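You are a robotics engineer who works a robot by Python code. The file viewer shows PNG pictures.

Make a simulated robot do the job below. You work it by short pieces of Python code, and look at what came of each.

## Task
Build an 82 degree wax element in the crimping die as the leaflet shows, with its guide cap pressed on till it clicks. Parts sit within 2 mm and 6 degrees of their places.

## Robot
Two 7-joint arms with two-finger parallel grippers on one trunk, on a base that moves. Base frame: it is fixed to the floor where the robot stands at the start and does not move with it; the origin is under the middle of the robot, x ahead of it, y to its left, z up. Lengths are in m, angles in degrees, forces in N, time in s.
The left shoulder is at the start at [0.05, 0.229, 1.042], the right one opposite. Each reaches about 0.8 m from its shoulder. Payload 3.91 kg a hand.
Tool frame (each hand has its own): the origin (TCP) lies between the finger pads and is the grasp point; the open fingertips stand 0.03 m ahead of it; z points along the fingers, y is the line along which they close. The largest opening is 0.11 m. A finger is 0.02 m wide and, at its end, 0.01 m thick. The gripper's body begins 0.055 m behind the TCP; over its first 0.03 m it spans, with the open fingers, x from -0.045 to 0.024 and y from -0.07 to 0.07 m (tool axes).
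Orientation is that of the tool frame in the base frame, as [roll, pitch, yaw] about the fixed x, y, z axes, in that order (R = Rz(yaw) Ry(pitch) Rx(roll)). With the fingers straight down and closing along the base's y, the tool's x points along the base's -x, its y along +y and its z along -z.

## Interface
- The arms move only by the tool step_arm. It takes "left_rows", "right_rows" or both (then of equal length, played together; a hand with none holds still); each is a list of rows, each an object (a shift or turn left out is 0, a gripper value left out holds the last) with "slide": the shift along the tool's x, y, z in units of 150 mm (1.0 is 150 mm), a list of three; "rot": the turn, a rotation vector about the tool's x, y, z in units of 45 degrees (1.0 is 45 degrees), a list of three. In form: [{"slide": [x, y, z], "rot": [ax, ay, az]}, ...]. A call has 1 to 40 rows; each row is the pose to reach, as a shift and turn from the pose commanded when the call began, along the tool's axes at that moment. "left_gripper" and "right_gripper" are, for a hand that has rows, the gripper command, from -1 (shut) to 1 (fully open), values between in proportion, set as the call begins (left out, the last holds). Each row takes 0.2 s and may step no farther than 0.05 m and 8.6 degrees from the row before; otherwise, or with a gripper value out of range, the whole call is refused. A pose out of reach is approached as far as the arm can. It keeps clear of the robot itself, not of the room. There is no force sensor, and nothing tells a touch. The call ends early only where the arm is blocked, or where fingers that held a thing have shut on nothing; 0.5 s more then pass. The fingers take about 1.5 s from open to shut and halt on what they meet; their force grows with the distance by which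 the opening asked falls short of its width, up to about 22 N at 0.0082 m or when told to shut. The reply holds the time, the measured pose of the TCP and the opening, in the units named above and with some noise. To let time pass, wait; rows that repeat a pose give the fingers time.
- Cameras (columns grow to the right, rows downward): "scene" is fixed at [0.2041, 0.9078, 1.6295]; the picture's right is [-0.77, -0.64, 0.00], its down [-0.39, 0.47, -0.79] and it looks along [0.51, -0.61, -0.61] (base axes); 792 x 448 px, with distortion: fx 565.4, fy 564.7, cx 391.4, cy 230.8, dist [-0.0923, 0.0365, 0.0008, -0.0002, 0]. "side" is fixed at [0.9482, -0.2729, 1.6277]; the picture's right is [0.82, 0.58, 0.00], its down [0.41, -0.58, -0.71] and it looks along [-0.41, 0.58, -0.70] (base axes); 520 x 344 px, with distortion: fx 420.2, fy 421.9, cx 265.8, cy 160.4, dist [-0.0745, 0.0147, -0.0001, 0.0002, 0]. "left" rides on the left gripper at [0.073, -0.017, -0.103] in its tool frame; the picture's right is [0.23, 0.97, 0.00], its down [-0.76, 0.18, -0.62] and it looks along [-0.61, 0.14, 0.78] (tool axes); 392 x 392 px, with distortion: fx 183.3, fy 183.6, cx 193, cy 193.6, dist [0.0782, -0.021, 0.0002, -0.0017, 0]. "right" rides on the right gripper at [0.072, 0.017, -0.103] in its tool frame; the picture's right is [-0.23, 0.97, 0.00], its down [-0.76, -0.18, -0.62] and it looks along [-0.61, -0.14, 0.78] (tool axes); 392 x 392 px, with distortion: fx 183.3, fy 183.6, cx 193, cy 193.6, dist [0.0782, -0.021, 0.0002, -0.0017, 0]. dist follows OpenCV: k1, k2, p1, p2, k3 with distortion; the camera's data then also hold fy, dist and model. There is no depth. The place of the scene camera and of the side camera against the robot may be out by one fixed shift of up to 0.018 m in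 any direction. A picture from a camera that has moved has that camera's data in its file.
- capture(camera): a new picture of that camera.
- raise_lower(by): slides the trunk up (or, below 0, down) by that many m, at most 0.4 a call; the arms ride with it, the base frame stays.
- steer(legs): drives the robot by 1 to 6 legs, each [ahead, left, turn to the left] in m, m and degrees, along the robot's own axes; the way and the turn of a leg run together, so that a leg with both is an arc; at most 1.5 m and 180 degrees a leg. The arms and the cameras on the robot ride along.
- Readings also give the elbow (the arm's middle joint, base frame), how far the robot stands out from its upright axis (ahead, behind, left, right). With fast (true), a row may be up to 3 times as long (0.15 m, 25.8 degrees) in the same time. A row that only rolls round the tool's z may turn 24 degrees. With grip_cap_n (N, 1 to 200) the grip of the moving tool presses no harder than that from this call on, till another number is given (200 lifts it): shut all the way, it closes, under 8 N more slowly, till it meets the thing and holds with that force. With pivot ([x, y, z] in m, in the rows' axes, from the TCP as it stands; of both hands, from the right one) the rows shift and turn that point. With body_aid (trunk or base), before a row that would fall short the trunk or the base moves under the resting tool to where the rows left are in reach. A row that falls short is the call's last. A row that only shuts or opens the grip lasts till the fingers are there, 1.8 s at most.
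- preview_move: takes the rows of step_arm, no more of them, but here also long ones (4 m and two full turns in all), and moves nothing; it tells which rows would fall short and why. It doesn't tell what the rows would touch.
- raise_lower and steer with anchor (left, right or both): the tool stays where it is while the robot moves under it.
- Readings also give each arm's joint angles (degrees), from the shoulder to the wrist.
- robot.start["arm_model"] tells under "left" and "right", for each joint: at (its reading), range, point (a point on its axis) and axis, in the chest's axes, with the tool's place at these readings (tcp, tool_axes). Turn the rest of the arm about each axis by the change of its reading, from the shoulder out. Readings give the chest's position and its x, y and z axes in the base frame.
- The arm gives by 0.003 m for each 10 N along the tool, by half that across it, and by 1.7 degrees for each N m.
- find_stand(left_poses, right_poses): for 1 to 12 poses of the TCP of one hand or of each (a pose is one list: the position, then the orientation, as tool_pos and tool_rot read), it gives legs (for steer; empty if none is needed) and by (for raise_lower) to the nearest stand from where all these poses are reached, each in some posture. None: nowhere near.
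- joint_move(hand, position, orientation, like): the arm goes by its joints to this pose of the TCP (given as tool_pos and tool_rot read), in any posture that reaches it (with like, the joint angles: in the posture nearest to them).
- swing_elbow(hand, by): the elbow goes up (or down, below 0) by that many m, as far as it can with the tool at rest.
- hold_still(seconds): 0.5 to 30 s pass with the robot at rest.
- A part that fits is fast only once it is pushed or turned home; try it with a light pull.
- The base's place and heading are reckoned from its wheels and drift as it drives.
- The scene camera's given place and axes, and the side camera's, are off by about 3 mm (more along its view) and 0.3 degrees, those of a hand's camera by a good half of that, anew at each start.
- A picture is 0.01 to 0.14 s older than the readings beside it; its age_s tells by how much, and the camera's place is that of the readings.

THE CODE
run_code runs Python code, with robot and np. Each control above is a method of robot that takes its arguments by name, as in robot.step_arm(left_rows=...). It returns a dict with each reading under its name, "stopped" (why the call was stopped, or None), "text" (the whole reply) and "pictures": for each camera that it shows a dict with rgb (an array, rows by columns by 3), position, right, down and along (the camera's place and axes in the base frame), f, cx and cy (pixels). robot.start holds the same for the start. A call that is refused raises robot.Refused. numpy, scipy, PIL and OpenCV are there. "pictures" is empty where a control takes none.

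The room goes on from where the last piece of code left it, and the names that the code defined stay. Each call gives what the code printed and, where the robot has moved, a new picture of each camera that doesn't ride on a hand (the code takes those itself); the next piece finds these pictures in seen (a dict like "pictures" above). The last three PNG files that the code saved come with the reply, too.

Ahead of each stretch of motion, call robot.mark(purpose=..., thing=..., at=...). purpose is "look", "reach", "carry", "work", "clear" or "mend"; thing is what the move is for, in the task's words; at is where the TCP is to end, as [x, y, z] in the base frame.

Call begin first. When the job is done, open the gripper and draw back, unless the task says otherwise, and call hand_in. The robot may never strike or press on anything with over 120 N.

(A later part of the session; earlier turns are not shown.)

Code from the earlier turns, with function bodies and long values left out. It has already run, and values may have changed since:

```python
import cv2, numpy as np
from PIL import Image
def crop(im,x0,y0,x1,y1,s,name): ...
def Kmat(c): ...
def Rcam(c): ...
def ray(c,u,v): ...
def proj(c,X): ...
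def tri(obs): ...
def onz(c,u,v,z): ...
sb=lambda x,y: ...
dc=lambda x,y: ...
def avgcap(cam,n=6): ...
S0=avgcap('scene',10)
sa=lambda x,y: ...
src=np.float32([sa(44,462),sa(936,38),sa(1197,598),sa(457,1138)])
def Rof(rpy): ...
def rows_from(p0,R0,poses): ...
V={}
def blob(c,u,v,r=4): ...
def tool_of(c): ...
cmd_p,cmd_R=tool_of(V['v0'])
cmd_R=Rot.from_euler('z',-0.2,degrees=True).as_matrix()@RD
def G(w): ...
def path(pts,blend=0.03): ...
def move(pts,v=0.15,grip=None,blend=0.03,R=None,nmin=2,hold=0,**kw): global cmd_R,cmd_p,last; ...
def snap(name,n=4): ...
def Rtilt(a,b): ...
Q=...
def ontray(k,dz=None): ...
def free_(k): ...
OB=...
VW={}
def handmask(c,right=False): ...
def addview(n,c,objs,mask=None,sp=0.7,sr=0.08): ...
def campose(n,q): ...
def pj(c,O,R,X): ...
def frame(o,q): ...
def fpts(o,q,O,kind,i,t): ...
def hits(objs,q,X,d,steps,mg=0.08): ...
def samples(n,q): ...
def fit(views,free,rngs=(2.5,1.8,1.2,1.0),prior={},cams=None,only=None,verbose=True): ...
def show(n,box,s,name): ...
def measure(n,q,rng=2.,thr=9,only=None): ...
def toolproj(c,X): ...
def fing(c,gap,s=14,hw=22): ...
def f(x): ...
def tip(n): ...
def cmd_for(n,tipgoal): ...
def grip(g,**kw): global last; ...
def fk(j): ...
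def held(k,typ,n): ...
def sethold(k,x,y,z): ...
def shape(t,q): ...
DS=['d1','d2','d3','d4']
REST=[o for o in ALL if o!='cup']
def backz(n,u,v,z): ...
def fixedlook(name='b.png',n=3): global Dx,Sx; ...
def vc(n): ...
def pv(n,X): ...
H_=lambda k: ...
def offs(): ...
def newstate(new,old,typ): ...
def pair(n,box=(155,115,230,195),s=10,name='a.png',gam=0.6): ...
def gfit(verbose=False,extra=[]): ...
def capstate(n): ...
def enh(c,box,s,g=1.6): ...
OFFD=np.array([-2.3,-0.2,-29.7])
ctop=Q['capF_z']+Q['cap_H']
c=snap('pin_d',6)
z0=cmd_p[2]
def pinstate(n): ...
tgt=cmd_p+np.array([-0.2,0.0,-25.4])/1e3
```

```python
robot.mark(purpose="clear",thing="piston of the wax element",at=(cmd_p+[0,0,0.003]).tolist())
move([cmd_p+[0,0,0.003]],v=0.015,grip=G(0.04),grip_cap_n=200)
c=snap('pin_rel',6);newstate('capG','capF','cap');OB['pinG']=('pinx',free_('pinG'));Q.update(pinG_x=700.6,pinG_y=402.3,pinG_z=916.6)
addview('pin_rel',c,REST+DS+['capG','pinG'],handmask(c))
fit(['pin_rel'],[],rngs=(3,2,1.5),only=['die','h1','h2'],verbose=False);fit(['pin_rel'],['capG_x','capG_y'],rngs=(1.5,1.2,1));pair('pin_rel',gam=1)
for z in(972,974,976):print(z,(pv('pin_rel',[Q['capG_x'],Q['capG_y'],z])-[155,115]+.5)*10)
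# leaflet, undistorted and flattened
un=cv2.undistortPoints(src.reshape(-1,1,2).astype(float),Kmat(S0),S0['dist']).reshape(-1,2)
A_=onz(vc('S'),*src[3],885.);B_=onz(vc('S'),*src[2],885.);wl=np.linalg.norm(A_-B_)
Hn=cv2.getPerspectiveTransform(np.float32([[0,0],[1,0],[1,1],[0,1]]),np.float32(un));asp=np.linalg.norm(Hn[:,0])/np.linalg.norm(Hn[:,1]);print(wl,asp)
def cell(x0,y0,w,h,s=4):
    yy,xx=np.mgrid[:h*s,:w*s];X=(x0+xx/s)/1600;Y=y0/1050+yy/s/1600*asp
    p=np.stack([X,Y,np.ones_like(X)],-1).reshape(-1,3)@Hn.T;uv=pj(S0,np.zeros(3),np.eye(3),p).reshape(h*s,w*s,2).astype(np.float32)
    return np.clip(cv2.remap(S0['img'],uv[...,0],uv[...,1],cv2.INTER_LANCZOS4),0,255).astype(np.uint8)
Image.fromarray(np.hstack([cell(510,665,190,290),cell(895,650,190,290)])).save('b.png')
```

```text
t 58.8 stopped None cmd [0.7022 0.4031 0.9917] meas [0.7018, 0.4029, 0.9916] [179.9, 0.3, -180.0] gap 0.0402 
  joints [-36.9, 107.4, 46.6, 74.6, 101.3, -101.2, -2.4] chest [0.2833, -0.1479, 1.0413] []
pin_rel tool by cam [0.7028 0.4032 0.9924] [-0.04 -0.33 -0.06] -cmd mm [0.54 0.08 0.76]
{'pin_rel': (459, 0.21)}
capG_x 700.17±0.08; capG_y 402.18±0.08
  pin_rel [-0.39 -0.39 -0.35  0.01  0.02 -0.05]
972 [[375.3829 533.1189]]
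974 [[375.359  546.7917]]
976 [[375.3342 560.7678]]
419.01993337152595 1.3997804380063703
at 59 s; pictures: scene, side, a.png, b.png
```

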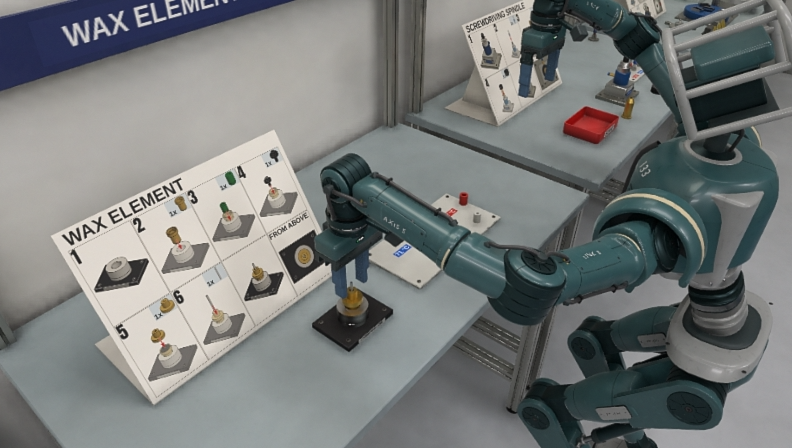

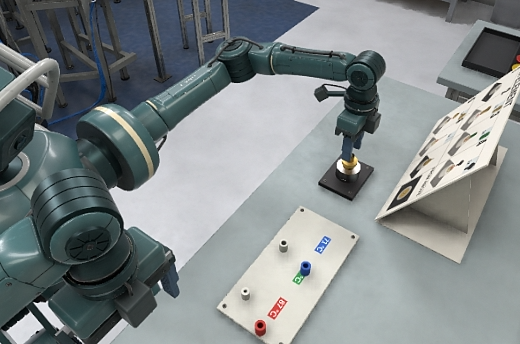

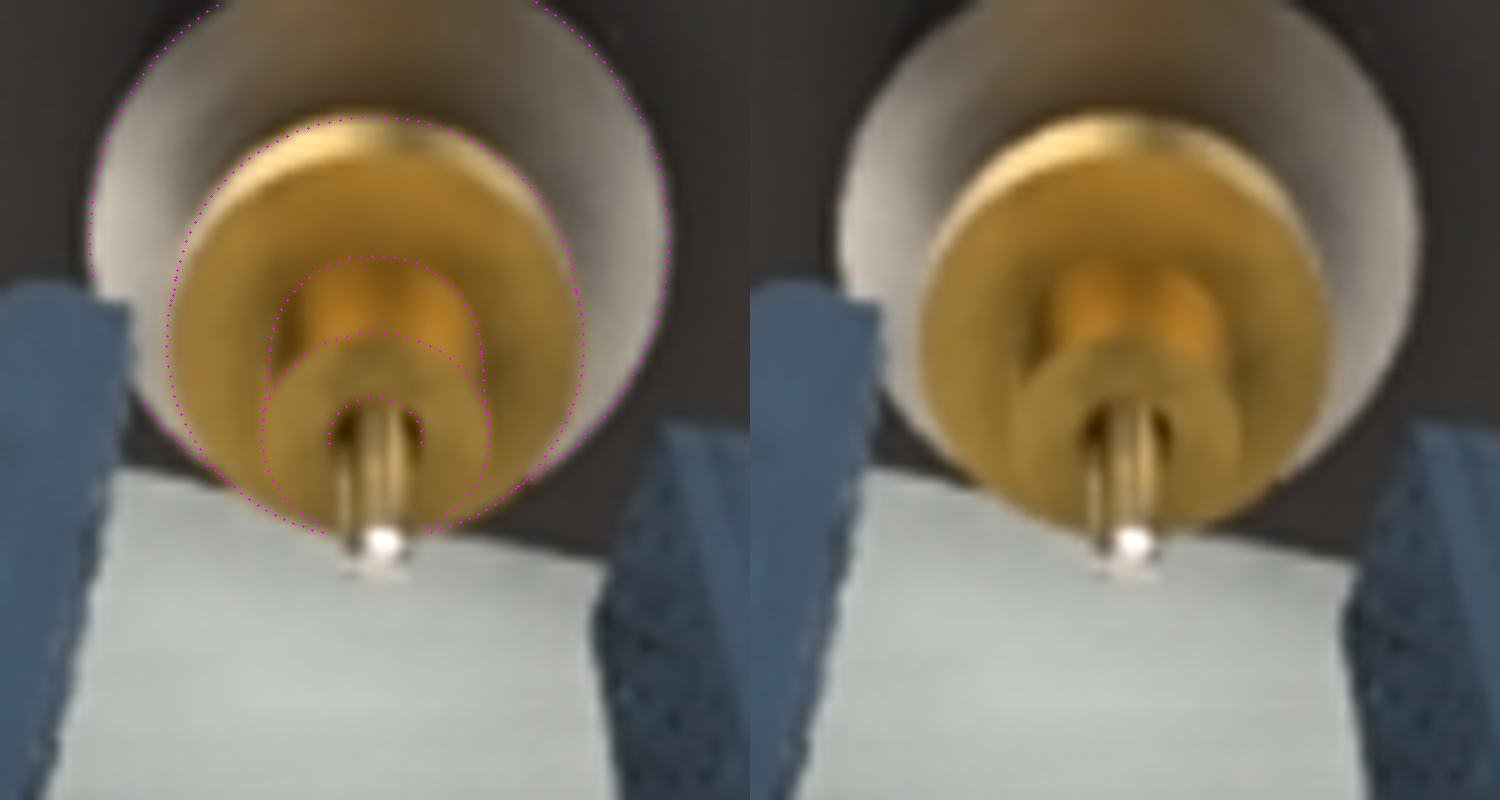

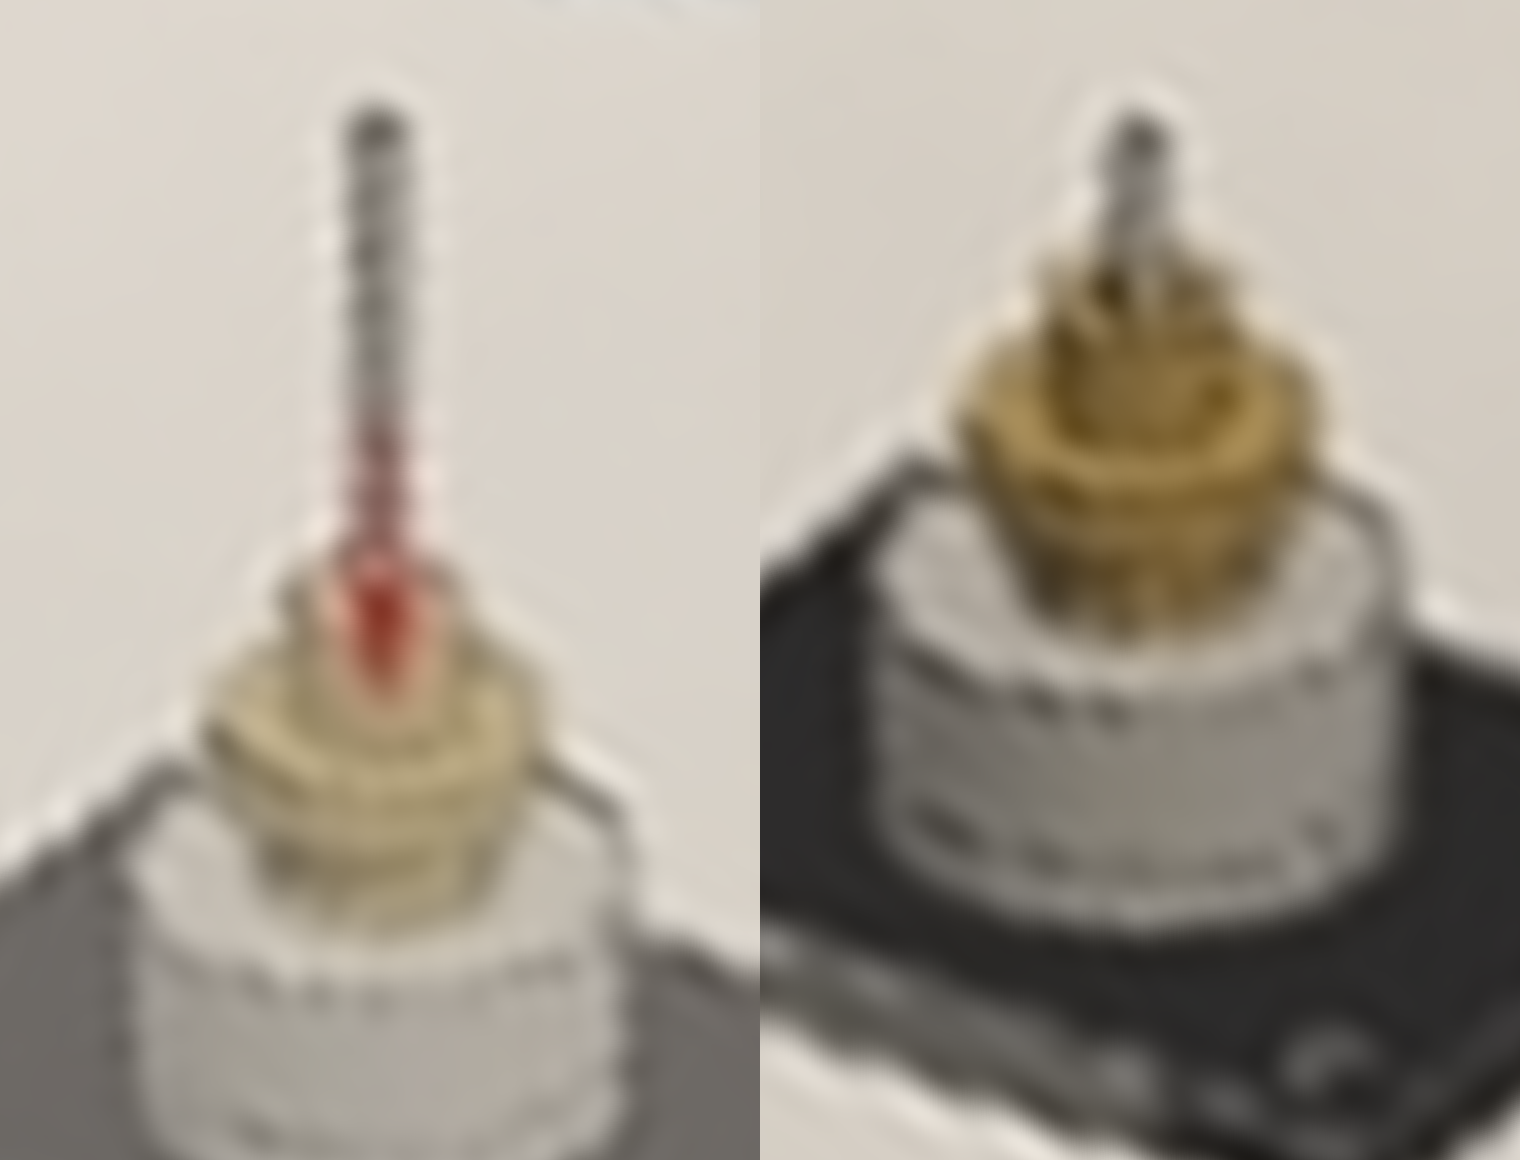

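```python
tgt=np.array([0.63,0.37,1.075])
print(robot.preview_move(left_rows=rows_from(cmd_p,cmd_R,[(cmd_p+[0,0,0.05],cmd_R),(tgt,cmd_R)]))['text'])
robot.mark(purpose="clear",thing="finished wax element",at=tgt.tolist())
move([cmd_p+[0,0,0.05],tgt],v=0.15,blend=0.022,grip=1)
fixedlook('a.png',6)
addview('S_e',Sx,['die','capG','pinG']);addview('D_e',Dx,['die','capG','pinG','red','blue'])
print('before',[round(Q[k],1) for k in('red_x','red_y','blue_x','blue_y','die_x','die_y')])
fit(['S_e','D_e'],['capG_x','capG_y','capG_z','capG_a','capG_b','red_x','red_y','blue_x','blue_y'],rngs=(1.5,1),cams=[])
```

```text
every row is in reach
t 60.7 stopped None cmd [0.63  0.37  1.075] meas [0.6294, 0.3701, 1.0762] [-179.7, 0.1, -180.0] gap 0.11 
  joints [-4.8, 105.7, 30.2, 86.5, 105.9, -115.1, 5.2] chest [0.2833, -0.148, 1.041] []
before [np.float64(752.2), np.float64(-25.2), np.float64(754.9), np.float64(122.2), np.float64(700.4), np.float64(402.6)]
{'S_e': (219, 0.21), 'D_e': (307, 0.21)}
capG_x 700.06±0.20; capG_y 402.52±0.22; capG_z 934.50±0.18; capG_a 0.47±0.72; capG_b -0.75±0.70; red_x 752.29±0.14; red_y -25.21±0.15; blue_x 754.77±0.17; blue_y 122.07±0.19
at 61 s; pictures: scene, side, a.png
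```

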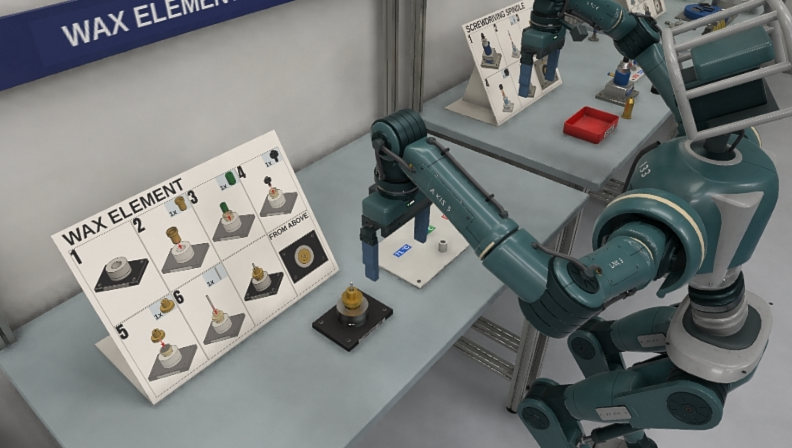

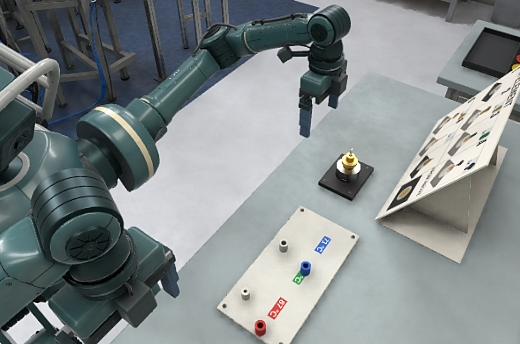

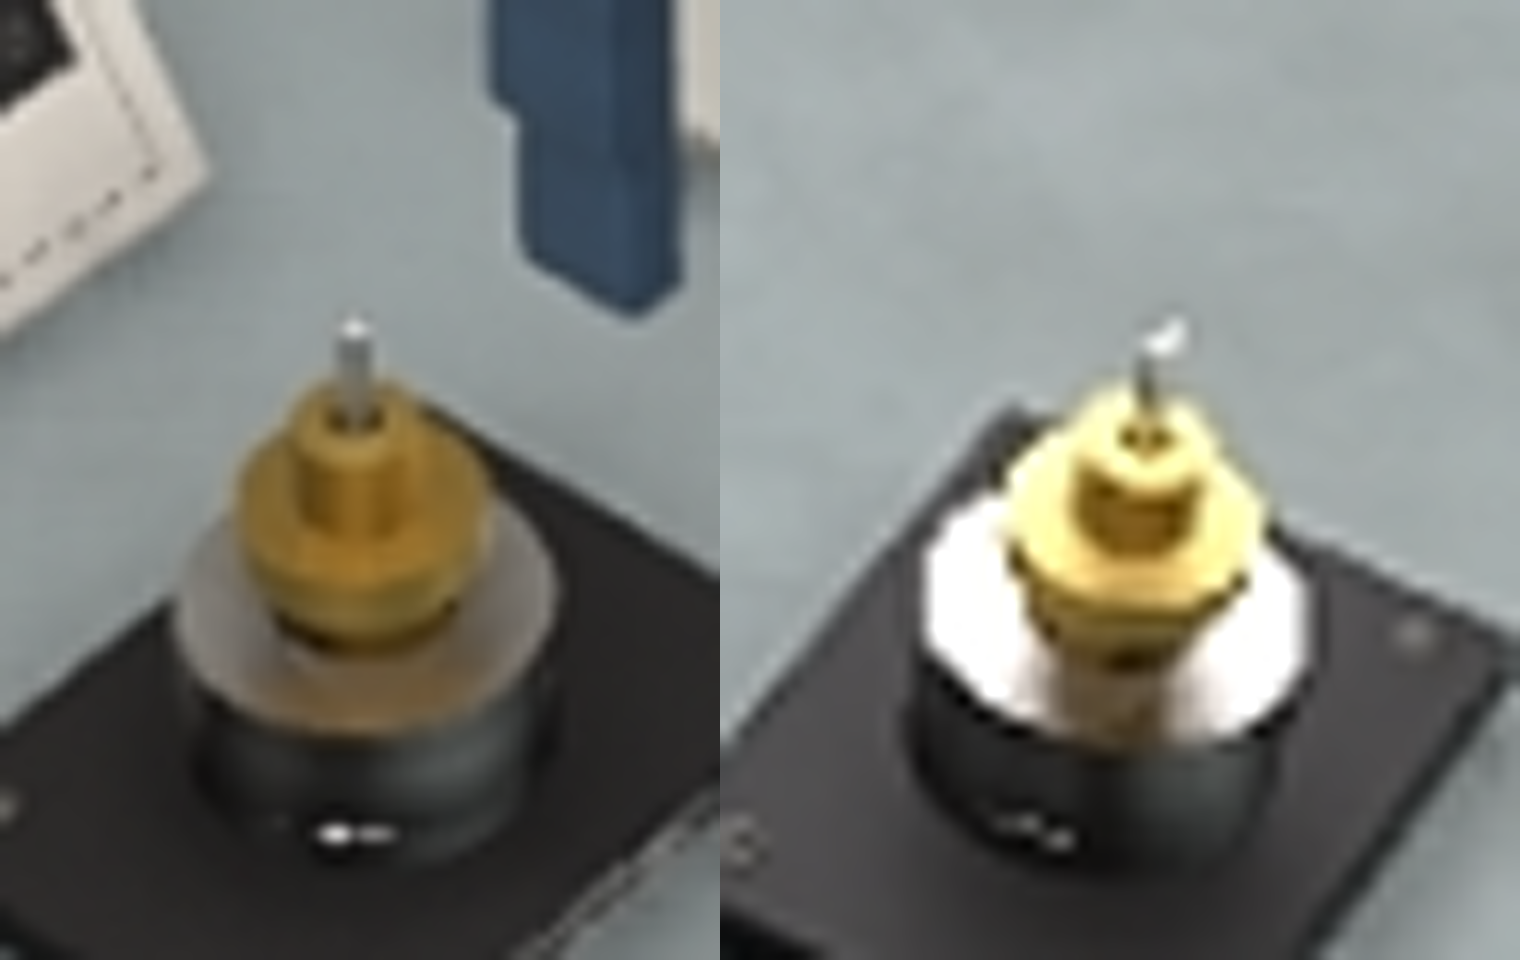

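Request:
hand_in()

```text
Handed in.
```

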